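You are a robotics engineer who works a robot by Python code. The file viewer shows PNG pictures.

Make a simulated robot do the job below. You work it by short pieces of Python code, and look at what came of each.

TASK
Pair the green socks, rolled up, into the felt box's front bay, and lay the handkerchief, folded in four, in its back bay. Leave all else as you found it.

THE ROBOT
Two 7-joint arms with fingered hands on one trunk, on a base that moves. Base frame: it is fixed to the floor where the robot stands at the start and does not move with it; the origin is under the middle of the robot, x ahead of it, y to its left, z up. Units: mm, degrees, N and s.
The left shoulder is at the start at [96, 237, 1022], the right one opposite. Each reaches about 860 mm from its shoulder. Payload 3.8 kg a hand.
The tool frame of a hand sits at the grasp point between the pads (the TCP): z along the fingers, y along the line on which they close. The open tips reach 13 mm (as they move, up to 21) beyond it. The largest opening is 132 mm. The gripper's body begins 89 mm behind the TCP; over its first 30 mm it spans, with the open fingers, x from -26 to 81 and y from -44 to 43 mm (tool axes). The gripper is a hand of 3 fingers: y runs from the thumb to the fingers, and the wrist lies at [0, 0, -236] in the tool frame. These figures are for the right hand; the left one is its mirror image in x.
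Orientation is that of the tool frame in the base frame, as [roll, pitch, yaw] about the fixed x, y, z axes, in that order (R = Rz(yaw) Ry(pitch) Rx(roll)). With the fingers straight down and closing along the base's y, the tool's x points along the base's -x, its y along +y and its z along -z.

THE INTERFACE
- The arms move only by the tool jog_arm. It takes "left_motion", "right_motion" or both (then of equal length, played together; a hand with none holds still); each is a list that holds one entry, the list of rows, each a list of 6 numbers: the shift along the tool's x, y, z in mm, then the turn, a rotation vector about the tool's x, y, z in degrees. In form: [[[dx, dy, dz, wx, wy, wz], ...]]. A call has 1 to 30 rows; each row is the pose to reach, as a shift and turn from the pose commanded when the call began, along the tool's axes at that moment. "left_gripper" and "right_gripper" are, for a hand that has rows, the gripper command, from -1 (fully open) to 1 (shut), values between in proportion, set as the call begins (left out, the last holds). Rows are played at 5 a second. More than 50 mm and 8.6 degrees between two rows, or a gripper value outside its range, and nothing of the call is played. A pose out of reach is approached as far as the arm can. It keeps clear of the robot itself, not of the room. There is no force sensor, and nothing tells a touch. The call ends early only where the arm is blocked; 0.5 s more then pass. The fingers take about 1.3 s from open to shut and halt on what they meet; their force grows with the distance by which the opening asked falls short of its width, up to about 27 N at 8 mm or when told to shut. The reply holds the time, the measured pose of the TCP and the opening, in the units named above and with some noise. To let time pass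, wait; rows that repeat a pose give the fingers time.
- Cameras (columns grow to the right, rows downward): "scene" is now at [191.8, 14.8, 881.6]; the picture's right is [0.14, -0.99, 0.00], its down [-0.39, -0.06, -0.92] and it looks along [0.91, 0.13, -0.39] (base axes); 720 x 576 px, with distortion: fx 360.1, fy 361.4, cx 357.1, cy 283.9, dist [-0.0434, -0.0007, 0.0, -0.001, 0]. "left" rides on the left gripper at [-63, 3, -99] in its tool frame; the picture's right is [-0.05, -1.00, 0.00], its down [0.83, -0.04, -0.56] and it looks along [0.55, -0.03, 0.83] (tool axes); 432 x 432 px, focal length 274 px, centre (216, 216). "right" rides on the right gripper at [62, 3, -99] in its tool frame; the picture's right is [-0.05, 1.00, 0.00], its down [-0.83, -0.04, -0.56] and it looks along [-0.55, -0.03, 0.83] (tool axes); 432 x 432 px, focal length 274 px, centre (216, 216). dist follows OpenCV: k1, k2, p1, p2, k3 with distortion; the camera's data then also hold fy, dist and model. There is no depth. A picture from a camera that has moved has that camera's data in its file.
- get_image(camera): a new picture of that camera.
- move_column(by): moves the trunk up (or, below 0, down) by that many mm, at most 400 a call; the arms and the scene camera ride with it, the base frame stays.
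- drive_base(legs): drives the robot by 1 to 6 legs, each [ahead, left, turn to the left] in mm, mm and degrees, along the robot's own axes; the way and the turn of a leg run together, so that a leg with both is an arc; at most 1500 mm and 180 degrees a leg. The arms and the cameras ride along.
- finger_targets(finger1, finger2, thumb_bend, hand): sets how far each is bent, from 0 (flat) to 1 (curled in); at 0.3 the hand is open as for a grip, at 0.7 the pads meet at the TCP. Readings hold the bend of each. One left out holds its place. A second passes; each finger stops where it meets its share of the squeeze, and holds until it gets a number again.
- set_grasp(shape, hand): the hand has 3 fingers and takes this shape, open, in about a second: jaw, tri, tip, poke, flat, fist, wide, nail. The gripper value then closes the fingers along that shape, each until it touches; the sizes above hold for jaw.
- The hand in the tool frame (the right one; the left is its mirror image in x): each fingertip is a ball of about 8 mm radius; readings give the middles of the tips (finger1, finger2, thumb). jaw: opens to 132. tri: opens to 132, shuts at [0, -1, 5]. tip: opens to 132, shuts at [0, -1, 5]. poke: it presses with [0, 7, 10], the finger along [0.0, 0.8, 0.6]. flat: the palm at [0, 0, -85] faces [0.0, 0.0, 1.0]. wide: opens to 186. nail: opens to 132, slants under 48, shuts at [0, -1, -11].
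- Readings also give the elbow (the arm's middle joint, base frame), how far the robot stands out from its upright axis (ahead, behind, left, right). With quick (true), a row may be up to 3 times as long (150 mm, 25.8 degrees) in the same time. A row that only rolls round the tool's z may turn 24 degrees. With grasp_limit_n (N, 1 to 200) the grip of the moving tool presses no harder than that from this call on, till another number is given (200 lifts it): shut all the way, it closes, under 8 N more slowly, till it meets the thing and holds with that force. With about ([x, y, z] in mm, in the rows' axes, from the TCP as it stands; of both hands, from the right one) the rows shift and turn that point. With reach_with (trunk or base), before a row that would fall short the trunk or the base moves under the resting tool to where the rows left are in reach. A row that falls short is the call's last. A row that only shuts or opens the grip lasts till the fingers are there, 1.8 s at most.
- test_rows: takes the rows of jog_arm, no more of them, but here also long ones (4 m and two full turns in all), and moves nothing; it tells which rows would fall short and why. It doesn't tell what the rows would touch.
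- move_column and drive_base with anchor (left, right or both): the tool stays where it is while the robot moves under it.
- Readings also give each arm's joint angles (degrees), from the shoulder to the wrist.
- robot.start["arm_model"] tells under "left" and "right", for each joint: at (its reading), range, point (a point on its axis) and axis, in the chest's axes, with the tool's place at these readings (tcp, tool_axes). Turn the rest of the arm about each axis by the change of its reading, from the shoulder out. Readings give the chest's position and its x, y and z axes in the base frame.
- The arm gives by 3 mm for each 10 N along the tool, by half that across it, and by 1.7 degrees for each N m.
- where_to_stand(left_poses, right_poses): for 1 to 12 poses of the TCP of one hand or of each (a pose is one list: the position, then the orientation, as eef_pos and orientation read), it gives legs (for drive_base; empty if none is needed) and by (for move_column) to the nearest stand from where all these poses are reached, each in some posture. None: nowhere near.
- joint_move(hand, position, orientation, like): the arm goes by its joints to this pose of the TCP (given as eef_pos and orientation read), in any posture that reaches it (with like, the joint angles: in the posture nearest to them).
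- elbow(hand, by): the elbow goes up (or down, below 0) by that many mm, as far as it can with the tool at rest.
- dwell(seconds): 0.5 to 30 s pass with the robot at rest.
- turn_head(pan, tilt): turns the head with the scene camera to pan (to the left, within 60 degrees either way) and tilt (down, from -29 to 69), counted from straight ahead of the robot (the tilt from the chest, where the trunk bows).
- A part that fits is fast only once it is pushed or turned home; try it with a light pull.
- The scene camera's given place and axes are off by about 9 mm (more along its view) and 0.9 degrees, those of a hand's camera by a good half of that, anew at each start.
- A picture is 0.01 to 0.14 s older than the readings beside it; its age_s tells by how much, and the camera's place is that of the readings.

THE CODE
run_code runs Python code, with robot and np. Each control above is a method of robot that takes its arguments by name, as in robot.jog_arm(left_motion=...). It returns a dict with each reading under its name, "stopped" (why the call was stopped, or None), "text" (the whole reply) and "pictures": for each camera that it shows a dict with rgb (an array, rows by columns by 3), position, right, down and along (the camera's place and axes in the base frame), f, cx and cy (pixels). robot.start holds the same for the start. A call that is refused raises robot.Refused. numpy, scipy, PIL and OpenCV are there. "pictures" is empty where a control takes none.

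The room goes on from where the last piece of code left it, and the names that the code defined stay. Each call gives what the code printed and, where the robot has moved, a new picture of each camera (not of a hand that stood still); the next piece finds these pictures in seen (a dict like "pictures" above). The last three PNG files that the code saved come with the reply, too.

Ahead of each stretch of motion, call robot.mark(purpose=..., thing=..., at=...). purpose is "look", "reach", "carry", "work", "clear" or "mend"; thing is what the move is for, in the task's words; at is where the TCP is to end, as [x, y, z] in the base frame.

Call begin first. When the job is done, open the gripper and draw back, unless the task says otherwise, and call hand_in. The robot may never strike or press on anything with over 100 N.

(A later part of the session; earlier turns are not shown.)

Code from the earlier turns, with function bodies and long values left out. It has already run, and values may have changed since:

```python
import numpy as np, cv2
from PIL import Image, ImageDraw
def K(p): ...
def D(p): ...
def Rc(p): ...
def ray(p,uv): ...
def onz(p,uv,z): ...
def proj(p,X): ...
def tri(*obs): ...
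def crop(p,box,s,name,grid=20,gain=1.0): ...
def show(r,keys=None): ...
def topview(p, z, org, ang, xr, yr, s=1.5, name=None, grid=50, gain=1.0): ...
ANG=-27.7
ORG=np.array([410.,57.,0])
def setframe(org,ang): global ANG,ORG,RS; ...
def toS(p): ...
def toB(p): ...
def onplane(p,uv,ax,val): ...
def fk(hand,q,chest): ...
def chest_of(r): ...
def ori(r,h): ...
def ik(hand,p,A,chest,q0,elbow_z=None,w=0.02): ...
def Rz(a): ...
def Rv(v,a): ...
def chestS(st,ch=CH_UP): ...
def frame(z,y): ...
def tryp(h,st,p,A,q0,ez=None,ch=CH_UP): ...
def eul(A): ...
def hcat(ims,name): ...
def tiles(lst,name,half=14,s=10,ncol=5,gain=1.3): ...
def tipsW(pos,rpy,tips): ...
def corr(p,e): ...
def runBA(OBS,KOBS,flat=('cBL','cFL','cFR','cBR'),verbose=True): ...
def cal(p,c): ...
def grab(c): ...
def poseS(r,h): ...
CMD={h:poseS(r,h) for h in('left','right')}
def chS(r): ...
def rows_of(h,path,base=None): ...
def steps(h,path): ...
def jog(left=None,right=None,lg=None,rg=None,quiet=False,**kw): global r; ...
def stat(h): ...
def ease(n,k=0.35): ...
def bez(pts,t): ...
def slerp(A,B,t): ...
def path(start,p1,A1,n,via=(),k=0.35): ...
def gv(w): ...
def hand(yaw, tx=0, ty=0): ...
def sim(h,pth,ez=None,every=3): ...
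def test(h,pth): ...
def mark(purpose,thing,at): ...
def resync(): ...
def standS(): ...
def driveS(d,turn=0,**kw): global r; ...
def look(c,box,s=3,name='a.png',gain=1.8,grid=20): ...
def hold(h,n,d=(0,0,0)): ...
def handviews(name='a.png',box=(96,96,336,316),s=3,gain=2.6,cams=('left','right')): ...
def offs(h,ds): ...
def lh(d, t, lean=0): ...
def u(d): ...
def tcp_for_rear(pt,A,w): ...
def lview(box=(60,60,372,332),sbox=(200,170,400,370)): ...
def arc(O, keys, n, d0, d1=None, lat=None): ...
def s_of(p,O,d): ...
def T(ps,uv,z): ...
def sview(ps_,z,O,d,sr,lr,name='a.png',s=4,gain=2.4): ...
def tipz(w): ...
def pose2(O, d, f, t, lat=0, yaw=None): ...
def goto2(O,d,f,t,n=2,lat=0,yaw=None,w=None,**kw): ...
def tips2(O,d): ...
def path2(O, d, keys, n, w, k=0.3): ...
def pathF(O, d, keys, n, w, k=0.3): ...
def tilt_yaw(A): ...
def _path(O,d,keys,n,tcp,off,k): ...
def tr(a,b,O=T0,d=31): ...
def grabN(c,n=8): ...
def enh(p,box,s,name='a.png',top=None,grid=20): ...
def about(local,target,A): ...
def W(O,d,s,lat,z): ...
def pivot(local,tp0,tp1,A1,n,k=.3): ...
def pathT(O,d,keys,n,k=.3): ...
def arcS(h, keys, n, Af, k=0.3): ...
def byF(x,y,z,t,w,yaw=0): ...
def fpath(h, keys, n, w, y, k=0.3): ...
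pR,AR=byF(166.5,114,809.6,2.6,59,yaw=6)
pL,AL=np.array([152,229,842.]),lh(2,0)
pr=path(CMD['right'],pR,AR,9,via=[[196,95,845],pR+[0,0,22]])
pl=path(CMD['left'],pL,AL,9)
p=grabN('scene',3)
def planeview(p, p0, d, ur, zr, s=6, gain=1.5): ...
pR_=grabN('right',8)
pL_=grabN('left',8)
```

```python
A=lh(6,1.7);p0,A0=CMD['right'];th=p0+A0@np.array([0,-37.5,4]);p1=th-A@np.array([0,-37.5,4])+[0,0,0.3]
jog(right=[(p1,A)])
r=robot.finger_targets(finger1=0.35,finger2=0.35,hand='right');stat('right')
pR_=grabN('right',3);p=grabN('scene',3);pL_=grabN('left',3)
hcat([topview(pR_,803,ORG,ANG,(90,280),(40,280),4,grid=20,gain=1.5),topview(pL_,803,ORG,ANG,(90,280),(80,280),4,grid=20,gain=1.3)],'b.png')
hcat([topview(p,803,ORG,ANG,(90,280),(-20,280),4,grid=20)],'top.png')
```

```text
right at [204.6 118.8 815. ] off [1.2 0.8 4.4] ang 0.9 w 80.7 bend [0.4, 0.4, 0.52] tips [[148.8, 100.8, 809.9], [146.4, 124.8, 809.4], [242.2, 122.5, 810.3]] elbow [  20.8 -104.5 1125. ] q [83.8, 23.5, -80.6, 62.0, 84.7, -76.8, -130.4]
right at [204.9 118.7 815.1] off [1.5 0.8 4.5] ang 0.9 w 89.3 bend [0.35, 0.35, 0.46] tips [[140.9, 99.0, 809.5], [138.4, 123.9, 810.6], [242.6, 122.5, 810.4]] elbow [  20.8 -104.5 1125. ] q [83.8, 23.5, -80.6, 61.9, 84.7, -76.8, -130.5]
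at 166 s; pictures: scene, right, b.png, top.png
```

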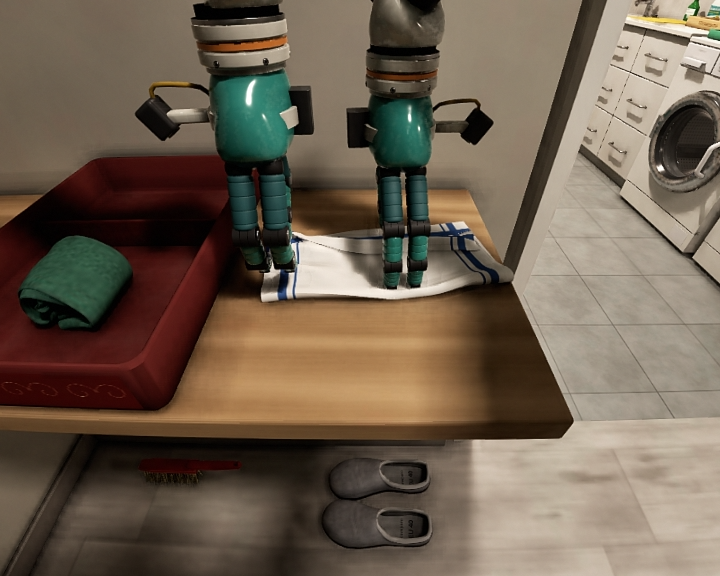

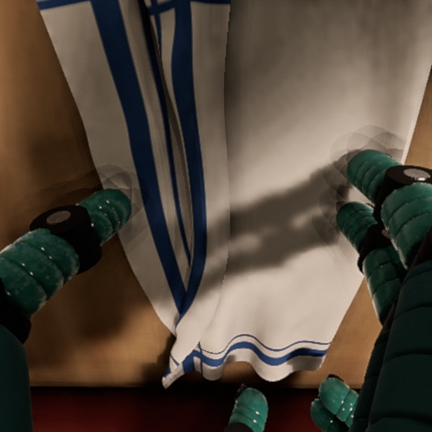

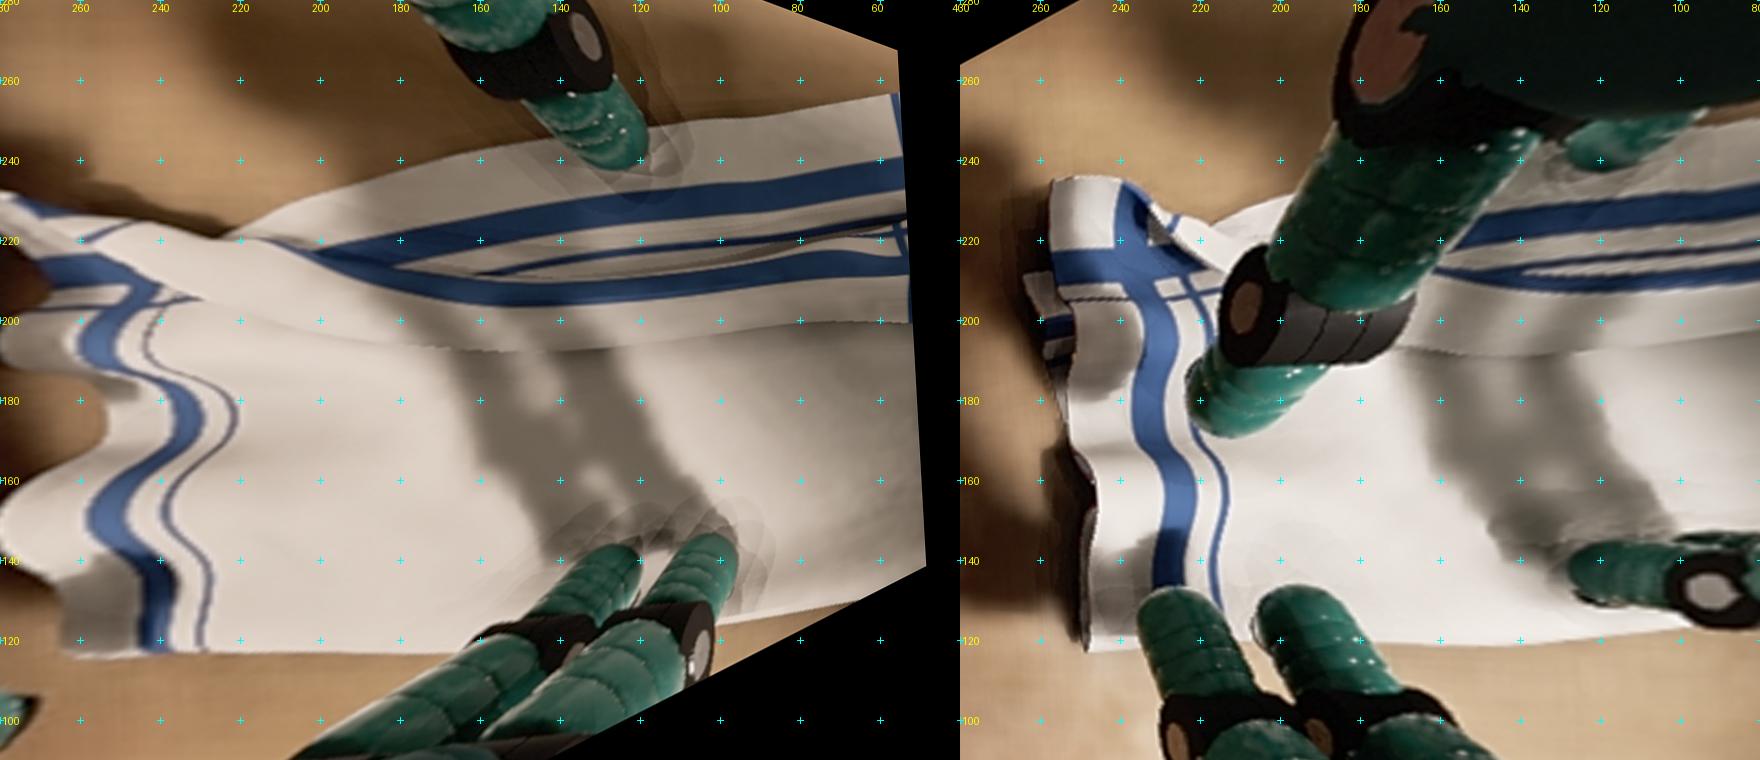

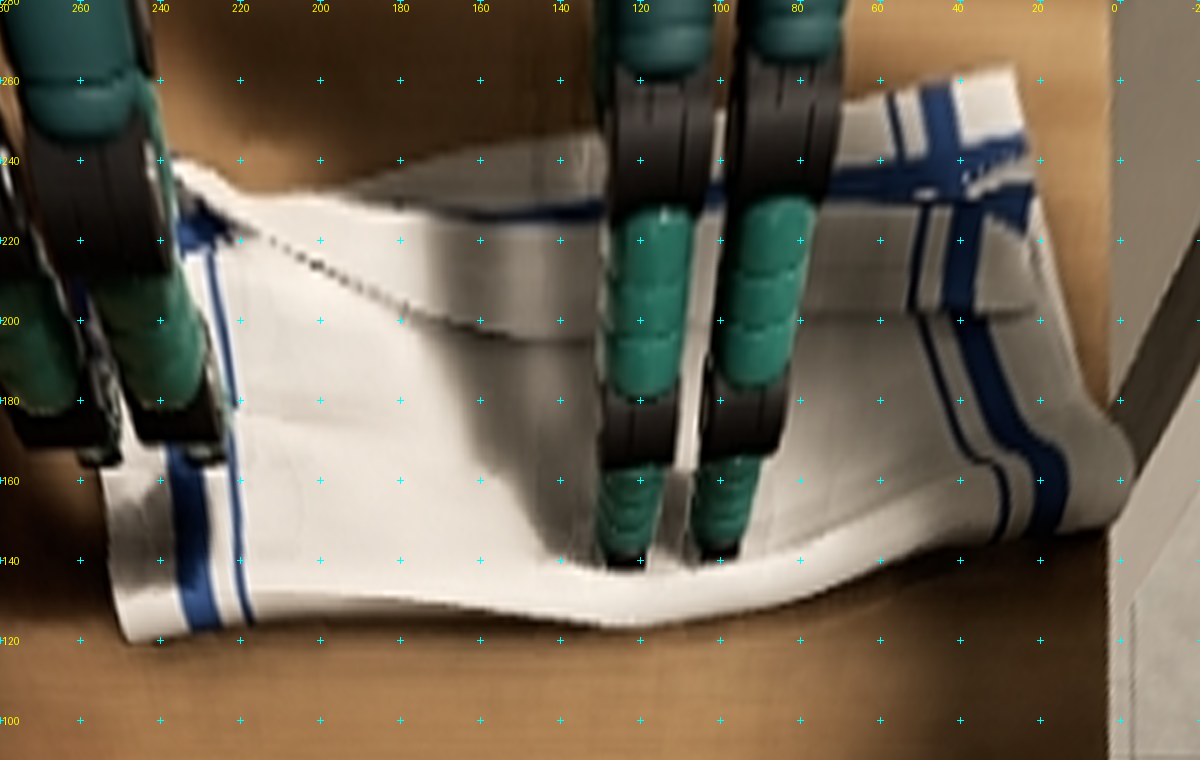

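```python
mark('mend','take the handkerchief by its fold to hang it out',[163,30,832])
jog(right=offs('right',[(0,0,10),(-2,-6,24)]),quiet=True)
pr=path(CMD['right'],np.array([162,30,836.]),lh(8,0),7,via=[[180,60,845]])
pl=path(CMD['left'],np.array([139,225,834.]),lh(0,0),7)
jog(left=pl,right=pr,lg=gv(24),rg=gv(24))
pR_=grabN('right',3);p=grabN('scene',3);pL_=grabN('left',3)
hcat([topview(pL_,806,ORG,ANG,(90,280),(110,280),5,grid=20,gain=1.2),topview(pR_,806,ORG,ANG,(90,280),(-20,150),5,grid=20,gain=1.5)],'b.png')
```

```text
left at [138.7 226.8 835.6] off [-0.3  1.8  1.6] ang 0.2 w 25.5 bend [0.63, 0.63, 0.62] tips [[118.7, 239.7, 830.9], [119.6, 215.0, 830.1], [159.4, 226.6, 831.4]] elbow [  13.7  481.5 1164.9] q [86.6, 39.3, -87.9, 90.8, -94.2, 72.2, 70.2]
right at [161.7  31.7 835.4] off [-0.3  1.7 -0.6] ang 0.2 w 23.5 bend [0.63, 0.63, 0.63] tips [[143.9, 17.4, 829.8], [141.3, 41.0, 830.7], [182.1, 34.9, 831.1]] elbow [   5.3 -209.6 1146.7] q [81.1, 43.0, -81.0, 87.8, 83.5, -76.2, -125.9]
at 170 s; pictures: scene, right, left, b.png
```

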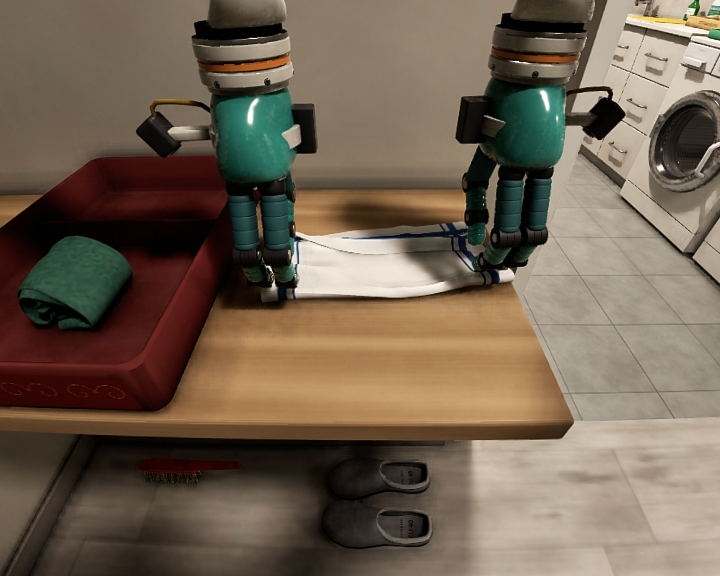

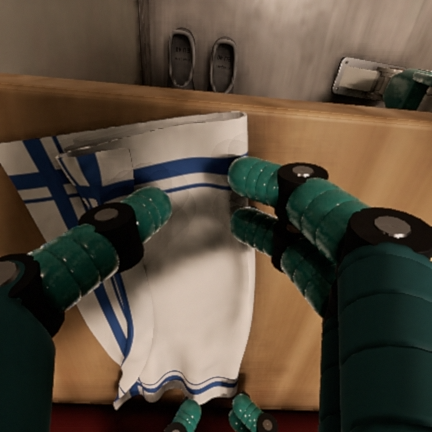

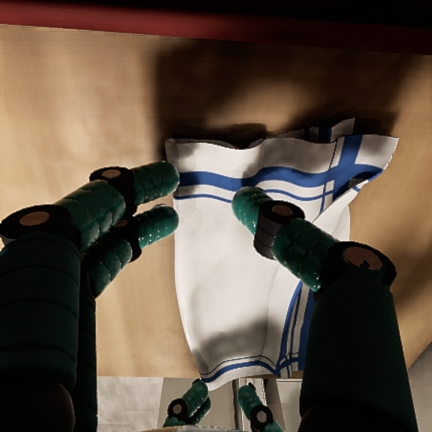

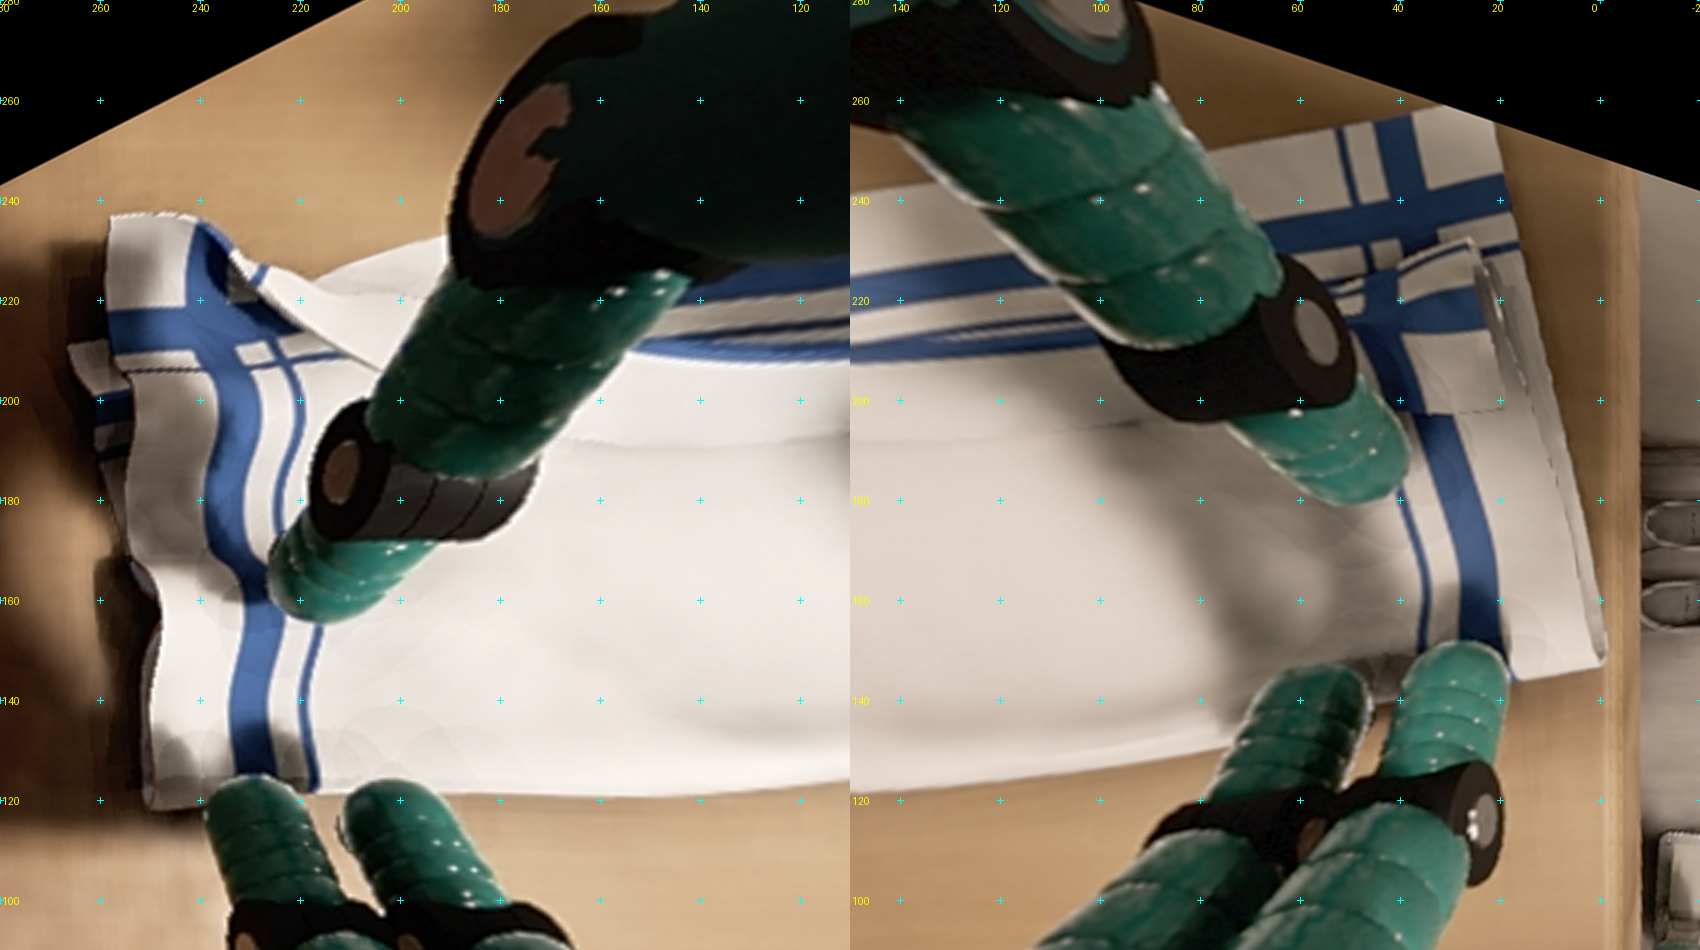

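```python
pL=np.array([142.3,225,812.2]);pR=np.array([163.7,29.5,813.])
jog(left=path(CMD['left'],pL,lh(1,0),4),right=path(CMD['right'],pR,lh(9,0),4))
jog(left=offs('left',[(0,0,-.5),(0,0,-.5),(0,0,-.5)]),right=offs('right',[(0,0,-.5),(0,0,-.5),(0,0,-.5)]),lg=1,rg=1,grasp_limit_n=14)
handviews('a.png',(96,96,336,276),4,1.5)
# first part of the lift
jog(left=path(CMD['left'],CMD['left'][0]+[8,1,35],lh(1,0),4),right=path(CMD['right'],CMD['right'][0]+[0,-1,35],lh(6,0),4))
handviews('b.png',(0,0,432,432),2,1.3)
```

```text
left at [142.9 226.  813.9] off [0.6 1.  1.7] ang 0.1 w 25.6 bend [0.63, 0.63, 0.62] tips [[123.5, 237.8, 808.5], [123.9, 214.0, 808.5], [163.6, 226.1, 809.7]] elbow [  11.7  476.7 1149.4] q [84.8, 37.5, -88.7, 87.9, -95.4, 70.7, 69.5]
right at [164.2  31.9 815. ] off [0.5 2.4 2. ] ang 0.3 w 24.6 bend [0.64, 0.63, 0.63] tips [[146.7, 17.3, 809.3], [143.7, 40.9, 810.1], [184.5, 35.4, 810.9]] elbow [   2.8 -204.5 1137.6] q [79.4, 41.6, -81.8, 85.9, 81.6, -74.3, -127.4]
left at [144.1 225.3 816.6] off [1.8 0.3 4.9] ang 0.3 w 4.9 bend [0.69, 0.69, 0.68] tips [[133.2, 237.1, 811.8], [135.3, 213.0, 811.5], [156.2, 226.1, 812.8]] elbow [  16.4  474.6 1151.9] q [84.9, 37.5, -88.6, 87.8, -95.4, 70.8, 69.4]
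right at [164.9  31.8 815.5] off [1.2 2.3 3. ] ang 0.5 w 0.2 bend [0.7, 0.69, 0.7] tips [[158.3, 17.9, 810.1], [154.1, 42.4, 810.2], [173.4, 33.9, 810.3]] elbow [   1.9 -207.7 1136.7] q [79.4, 41.7, -81.7, 86.1, 81.5, -74.2, -127.3]
left at [152.  226.2 848. ] off [1.7 0.2 1.3] ang 0.2 w 0.0 bend [0.72, 0.71, 0.7] tips [[148.2, 238.2, 843.1], [149.3, 214.5, 842.2], [160.2, 226.8, 843.0]] elbow [  14.1  476.6 1170.7] q [87.5, 39.0, -86.8, 88.5, -92.7, 73.5, 68.5]
right at [164.7  31.9 849. ] off [1.  3.4 1.5] ang 0.4 w 0.2 bend [0.71, 0.71, 0.7] tips [[162.1, 19.7, 844.2], [158.3, 42.5, 844.3], [173.3, 33.5, 843.7]] elbow [   2.6 -211.5 1157.3] q [82.7, 43.8, -81.2, 88.8, 84.5, -76.6, -123.6]
at 175 s; pictures: scene, right, left, a.png, b.png
```

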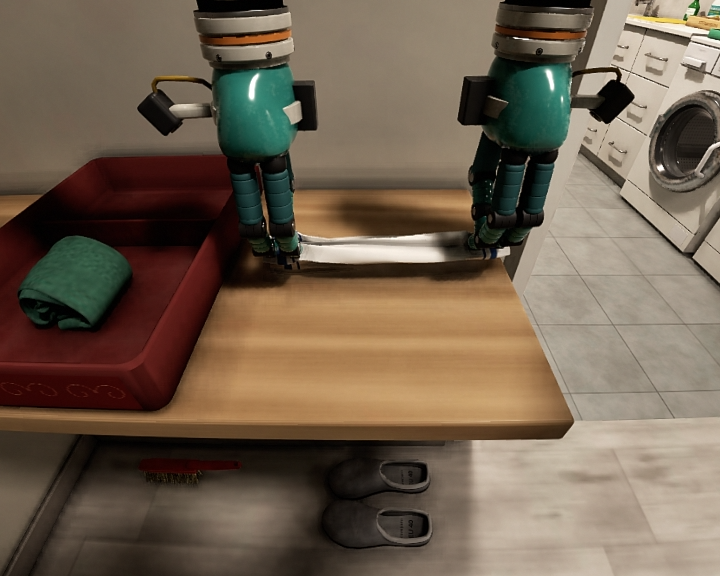

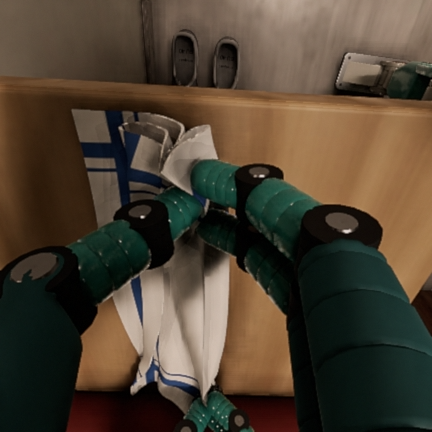

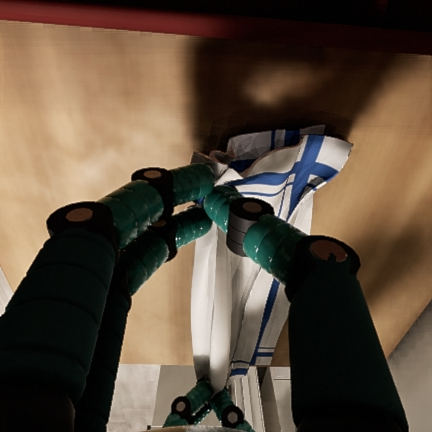

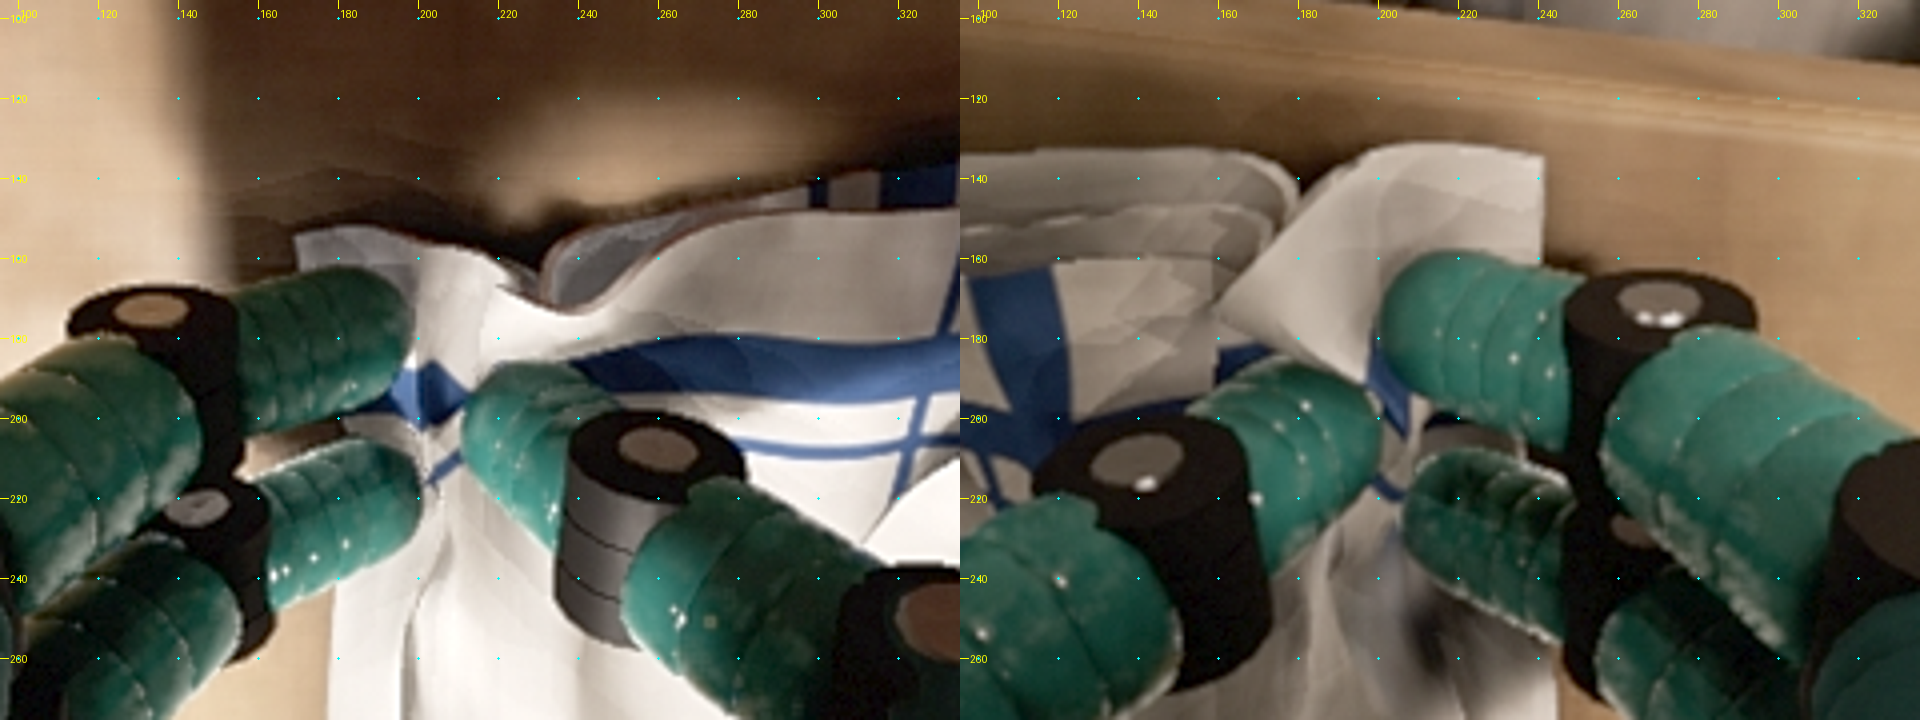

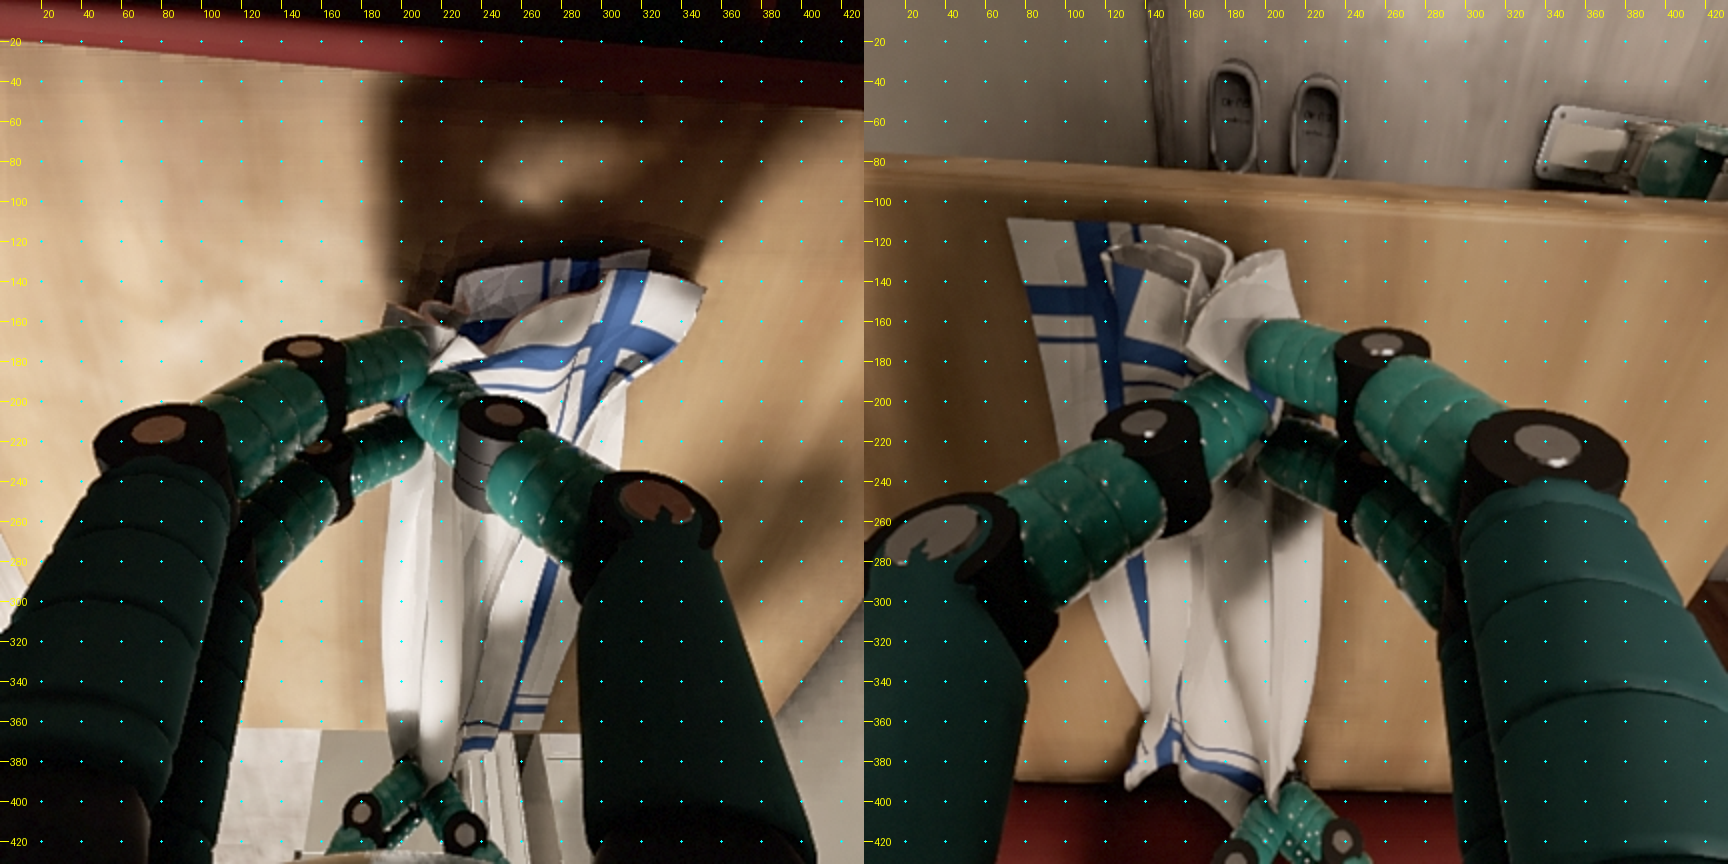

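```python
pL=np.array([228,231,948.]);pR=np.array([228,31,948.])
pl=path(CMD['left'],pL,lh(0,-4),10,via=[[160,227,915]]);pr=path(CMD['right'],pR,lh(0,-4),10,via=[[168,29,915]])
print(steps('left',pl));test('left',pl);test('right',pr)
mark('mend','hang the handkerchief out by its fold',pL)
jog(left=pl,right=pr)
handviews('b.png',(0,0,432,432),2,1.3)
p=grabN('scene',4);crop(p,(230,60,540,290),4,'a.png')
```

```text
[15.1  0.5]
every row is in reach
left fingertips at the last pose, as now bent (base frame): [[722.0, 169.0, 945.0], [711.0, 147.0, 944.0], [727.0, 153.0, 945.0]]
every row is in reach
right fingertips at the last pose, as now bent (base frame): [[616.0, -29.0, 943.0], [627.0, -7.0, 943.0], [633.0, -24.0, 944.0]]
left at [228.5 233.4 949.8] off [0.5 2.4 1.8] ang 0.1 w 0.0 bend [0.72, 0.71, 0.7] tips [[225.2, 245.4, 944.6], [224.4, 221.4, 943.7], [237.0, 233.8, 945.4]] elbow [  21.5  462.9 1216.7] q [96.0, 38.3, -81.6, 75.0, -86.9, 81.0, 56.2]
right at [228.2  33.3 949.2] off [0.2 2.3 1.2] ang 0.3 w 0.2 bend [0.71, 0.71, 0.7] tips [[224.7, 21.4, 944.1], [223.3, 44.5, 944.3], [237.2, 34.1, 944.5]] elbow [  13.8 -190.8 1202.7] q [91.1, 42.5, -75.7, 78.0, 88.9, -84.0, -125.7]
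at 179 s; pictures: scene, right, left, b.png, a.png
```

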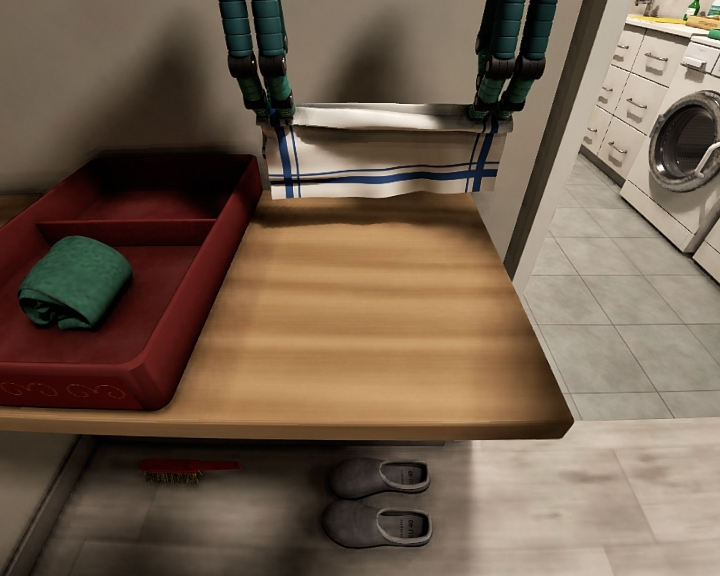

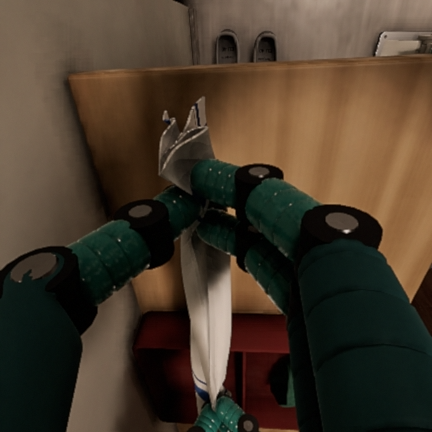

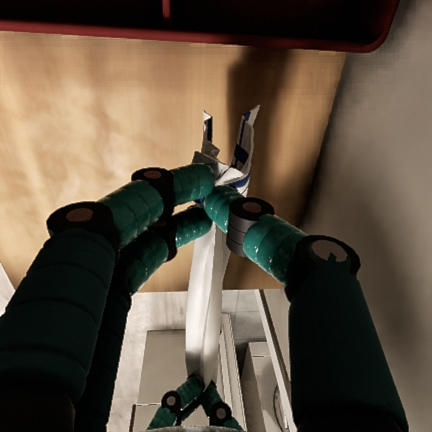

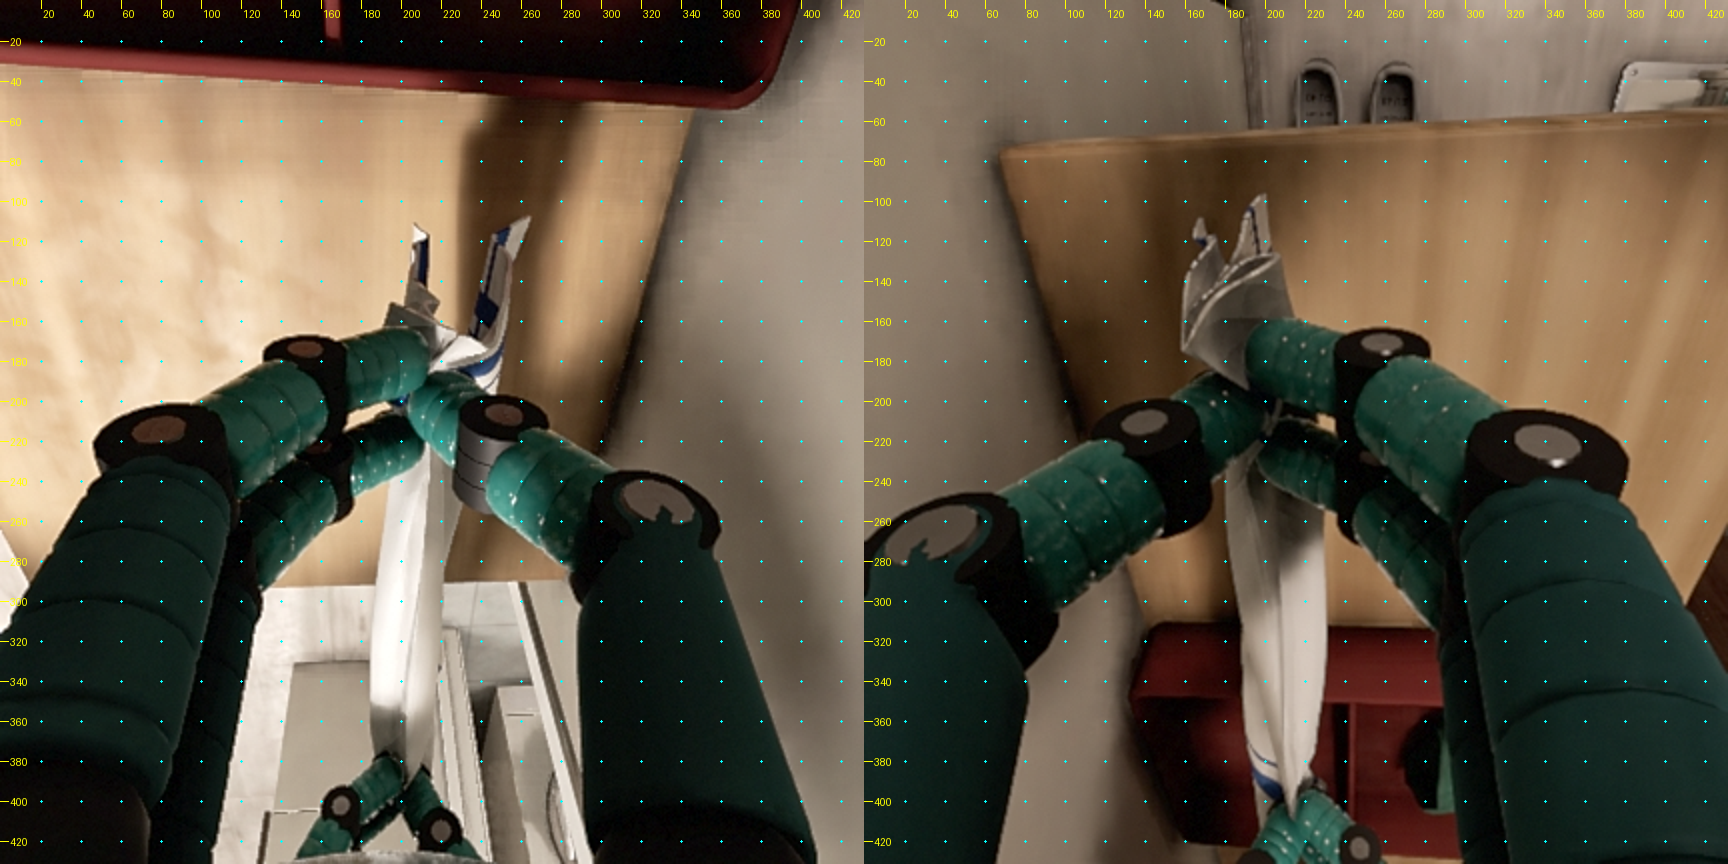

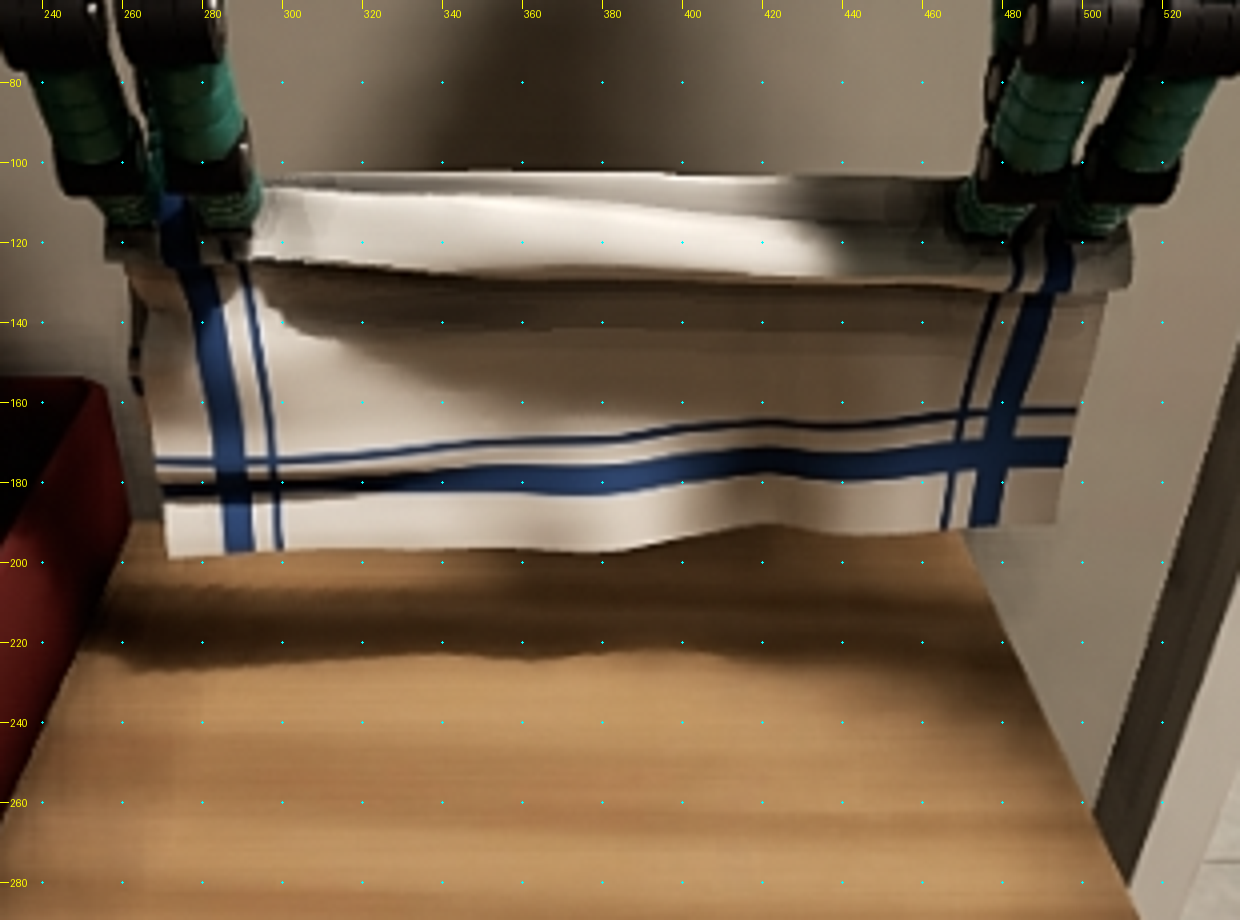

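```python
pL_=grabN('left',3);pR_=grabN('right',3)
for a in [((p,(271.5,198.5)),(pL_,(206,112))),((p,(493.5,190.5)),(pR_,(197,97)))]:
    x=tri(*a);print(x if isinstance(x,tuple) else toS(x))
```

```text
(array([732.3, 172.2, 850.8]), [0.1, 0.1])
(array([624.3, -45.8, 856.2]), [1.0, 1.0])
at 179 s; pictures: none, as the robot has not moved
```

```python
def lay(h,y):
    x0,_,z0=CMD[h][0]
    keys=[(x0,y,z0,-4),(240,y,922,-4),(226,y,906,-3),(178,y,888,0),(134,y,856,4),(103,y,826,8),(104,y,818,8),(106,y,815,8)]
    return arcS(h,keys,20,lambda t:lh(0,t),k=.25)
pl=lay('left',231);pr=lay('right',31)
pl[-1]=(pl[-1][0]+[0,0,-1],pl[-1][1])
print(steps('left',pl));test('left',pl);test('right',pr)
mark('work','lay the handkerchief down folded in half',pl[-1][0])
jog(left=pl,right=pr)
handviews('b.png',(0,0,432,432),2,1.3)
p=grabN('scene',4);hcat([topview(p,803,ORG,ANG,(40,280),(-20,300),4,grid=20)],'top.png')
```

```text
[12.1  1.3]
every row is in reach
left fingertips at the last pose, as now bent (base frame): [[613.0, 227.0, 811.0], [602.0, 206.0, 810.0], [618.0, 211.0, 810.0]]
every row is in reach
right fingertips at the last pose, as now bent (base frame): [[508.0, 29.0, 810.0], [518.0, 51.0, 810.0], [525.0, 34.0, 808.0]]
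left at [107.1 230.9 816.7] off [ 1.1 -0.1  2.7] ang 0.4 w 0.0 bend [0.72, 0.71, 0.7] tips [[102.9, 242.9, 812.3], [101.8, 218.9, 811.7], [114.5, 231.2, 810.6]] elbow [  12.7  481.5 1152.8] q [83.8, 38.6, -87.7, 89.3, -88.4, 74.1, 66.2]
right at [107.3  33.4 817.2] off [1.3 2.4 2.2] ang 0.3 w 0.2 bend [0.71, 0.71, 0.7] tips [[102.8, 21.5, 812.9], [101.5, 44.6, 813.4], [115.1, 33.1, 812.7]] elbow [  -4.  -217.2 1135.6] q [78.3, 43.5, -81.7, 92.1, 87.7, -77.9, -116.0]
at 183 s; pictures: scene, right, left, b.png, top.png
```

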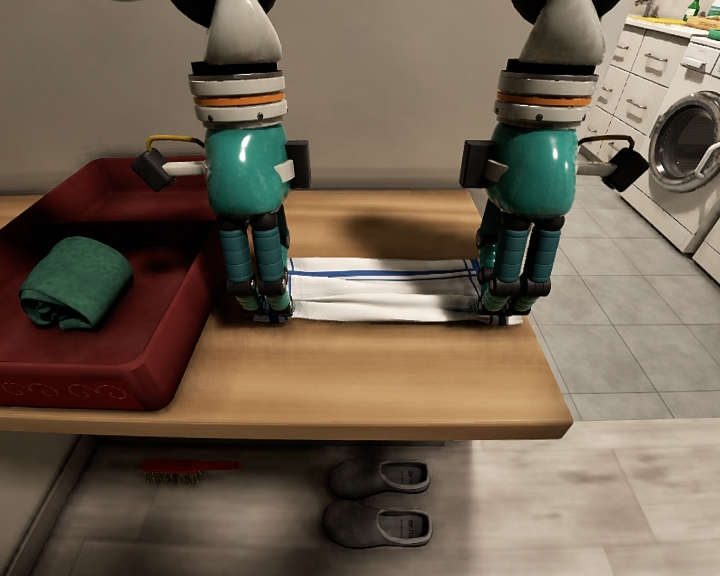

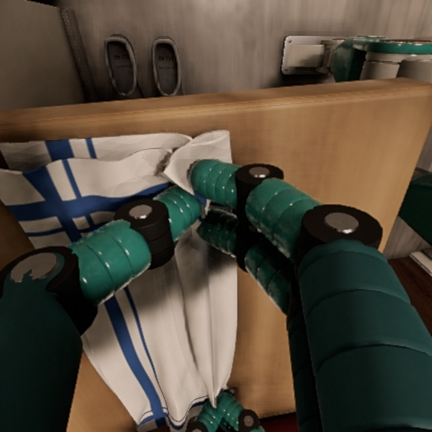

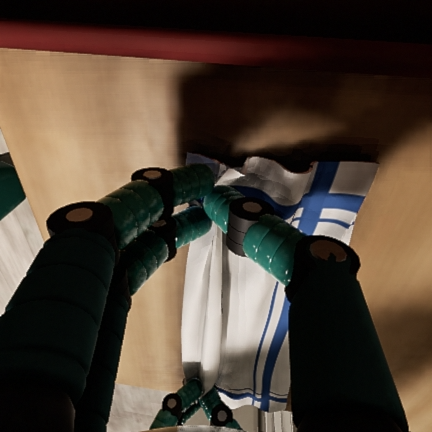

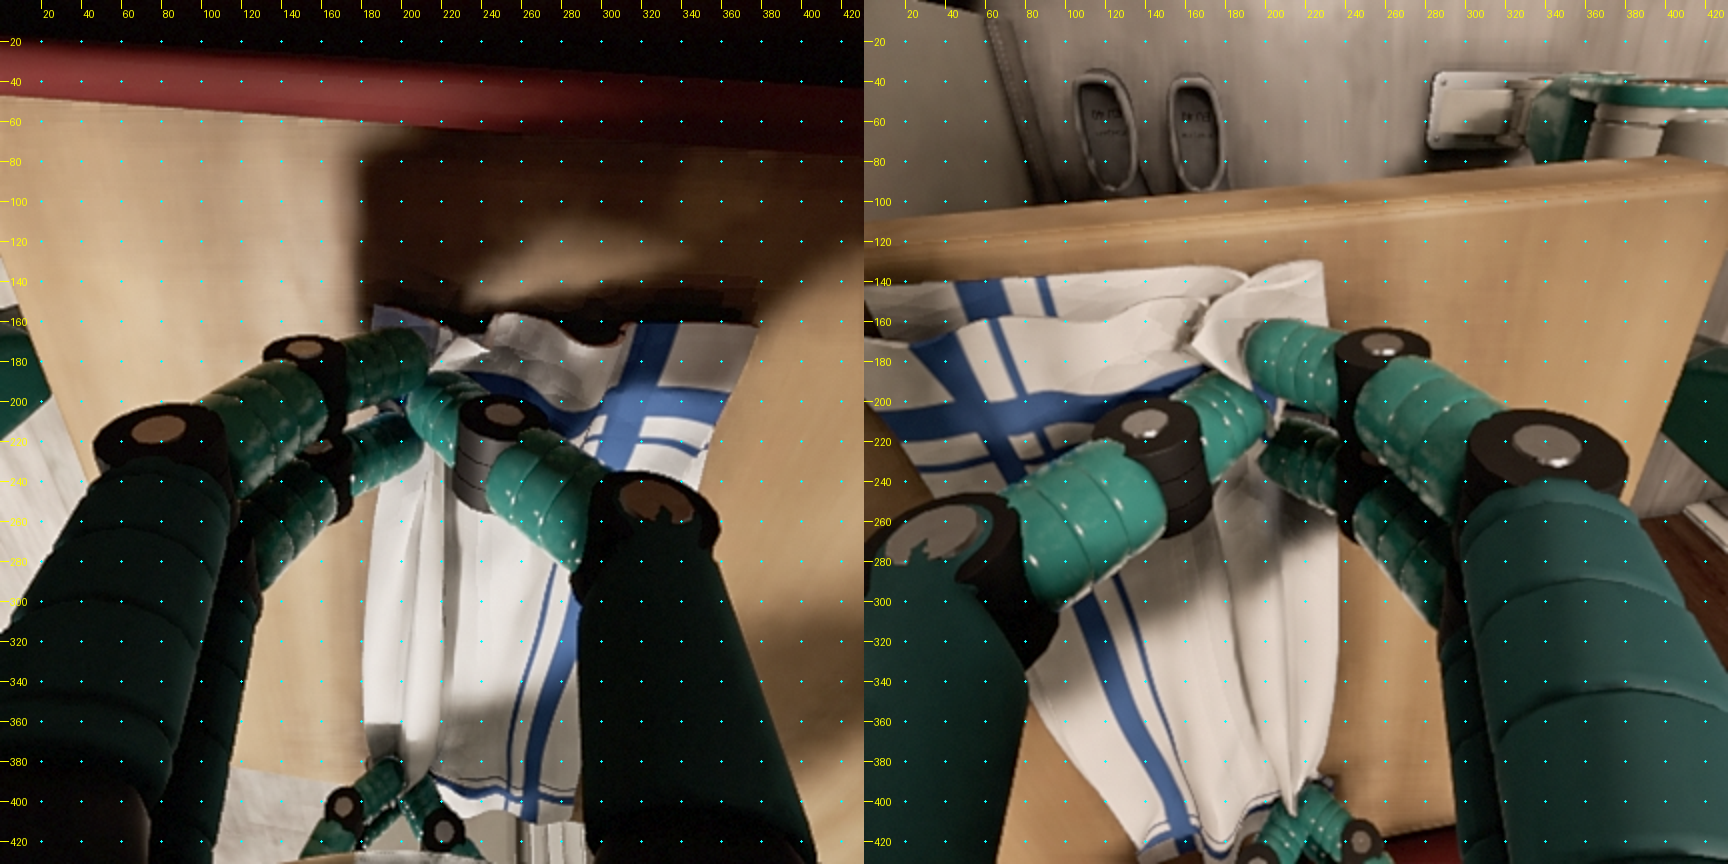

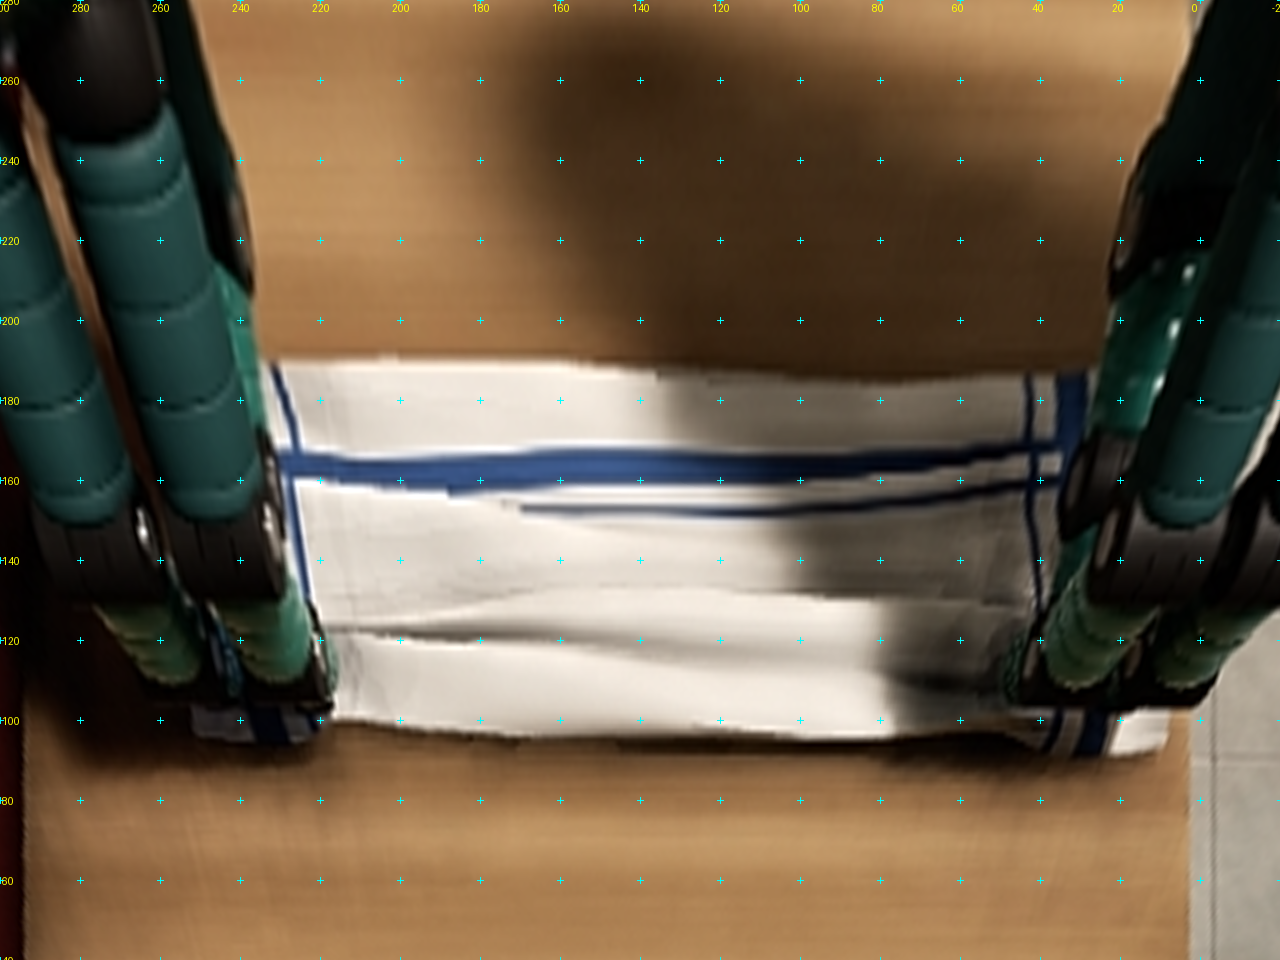

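```python
mark('clear','let go of the handkerchief',CMD['left'][0]+[0,0,40])
ds=[(0,0,2),(0,0,3),(0,0,4),(0,0,12),(0,0,28),(0,0,40)]
jog(left=offs('left',ds),right=offs('right',ds),lg=gv(44),rg=gv(44))
pR_=grabN('right',3);p=grabN('scene',4);pL_=grabN('left',3)
hcat([topview(pL_,804,ORG,ANG,(50,230),(110,280),5,grid=20,gain=1.2),topview(pR_,804,ORG,ANG,(50,230),(-20,150),5,grid=20,gain=1.5)],'b.png')
hcat([topview(p,803,ORG,ANG,(40,240),(-20,300),4,grid=20)],'top.png')
```

```text
left at [106.8 232.  856.3] off [0.8 1.  2.3] ang 0.1 w 44.4 bend [0.57, 0.57, 0.56] tips [[76.2, 244.3, 855.5], [75.8, 219.7, 855.4], [138.2, 232.0, 846.9]] elbow [  12.2  492.4 1171.9] q [86.9, 41.1, -85.8, 92.6, -85.8, 77.2, 67.6]
right at [106.9  32.5 854.2] off [ 0.9  1.5 -0.8] ang 0.0 w 43.8 bend [0.57, 0.57, 0.57] tips [[76.1, 19.6, 853.3], [76.5, 45.0, 853.1], [137.6, 32.7, 846.2]] elbow [  -3.5 -221.5 1153.9] q [81.1, 45.5, -79.6, 95.0, 90.2, -81.4, -114.6]
at 185 s; pictures: scene, right, left, b.png, top.png
```

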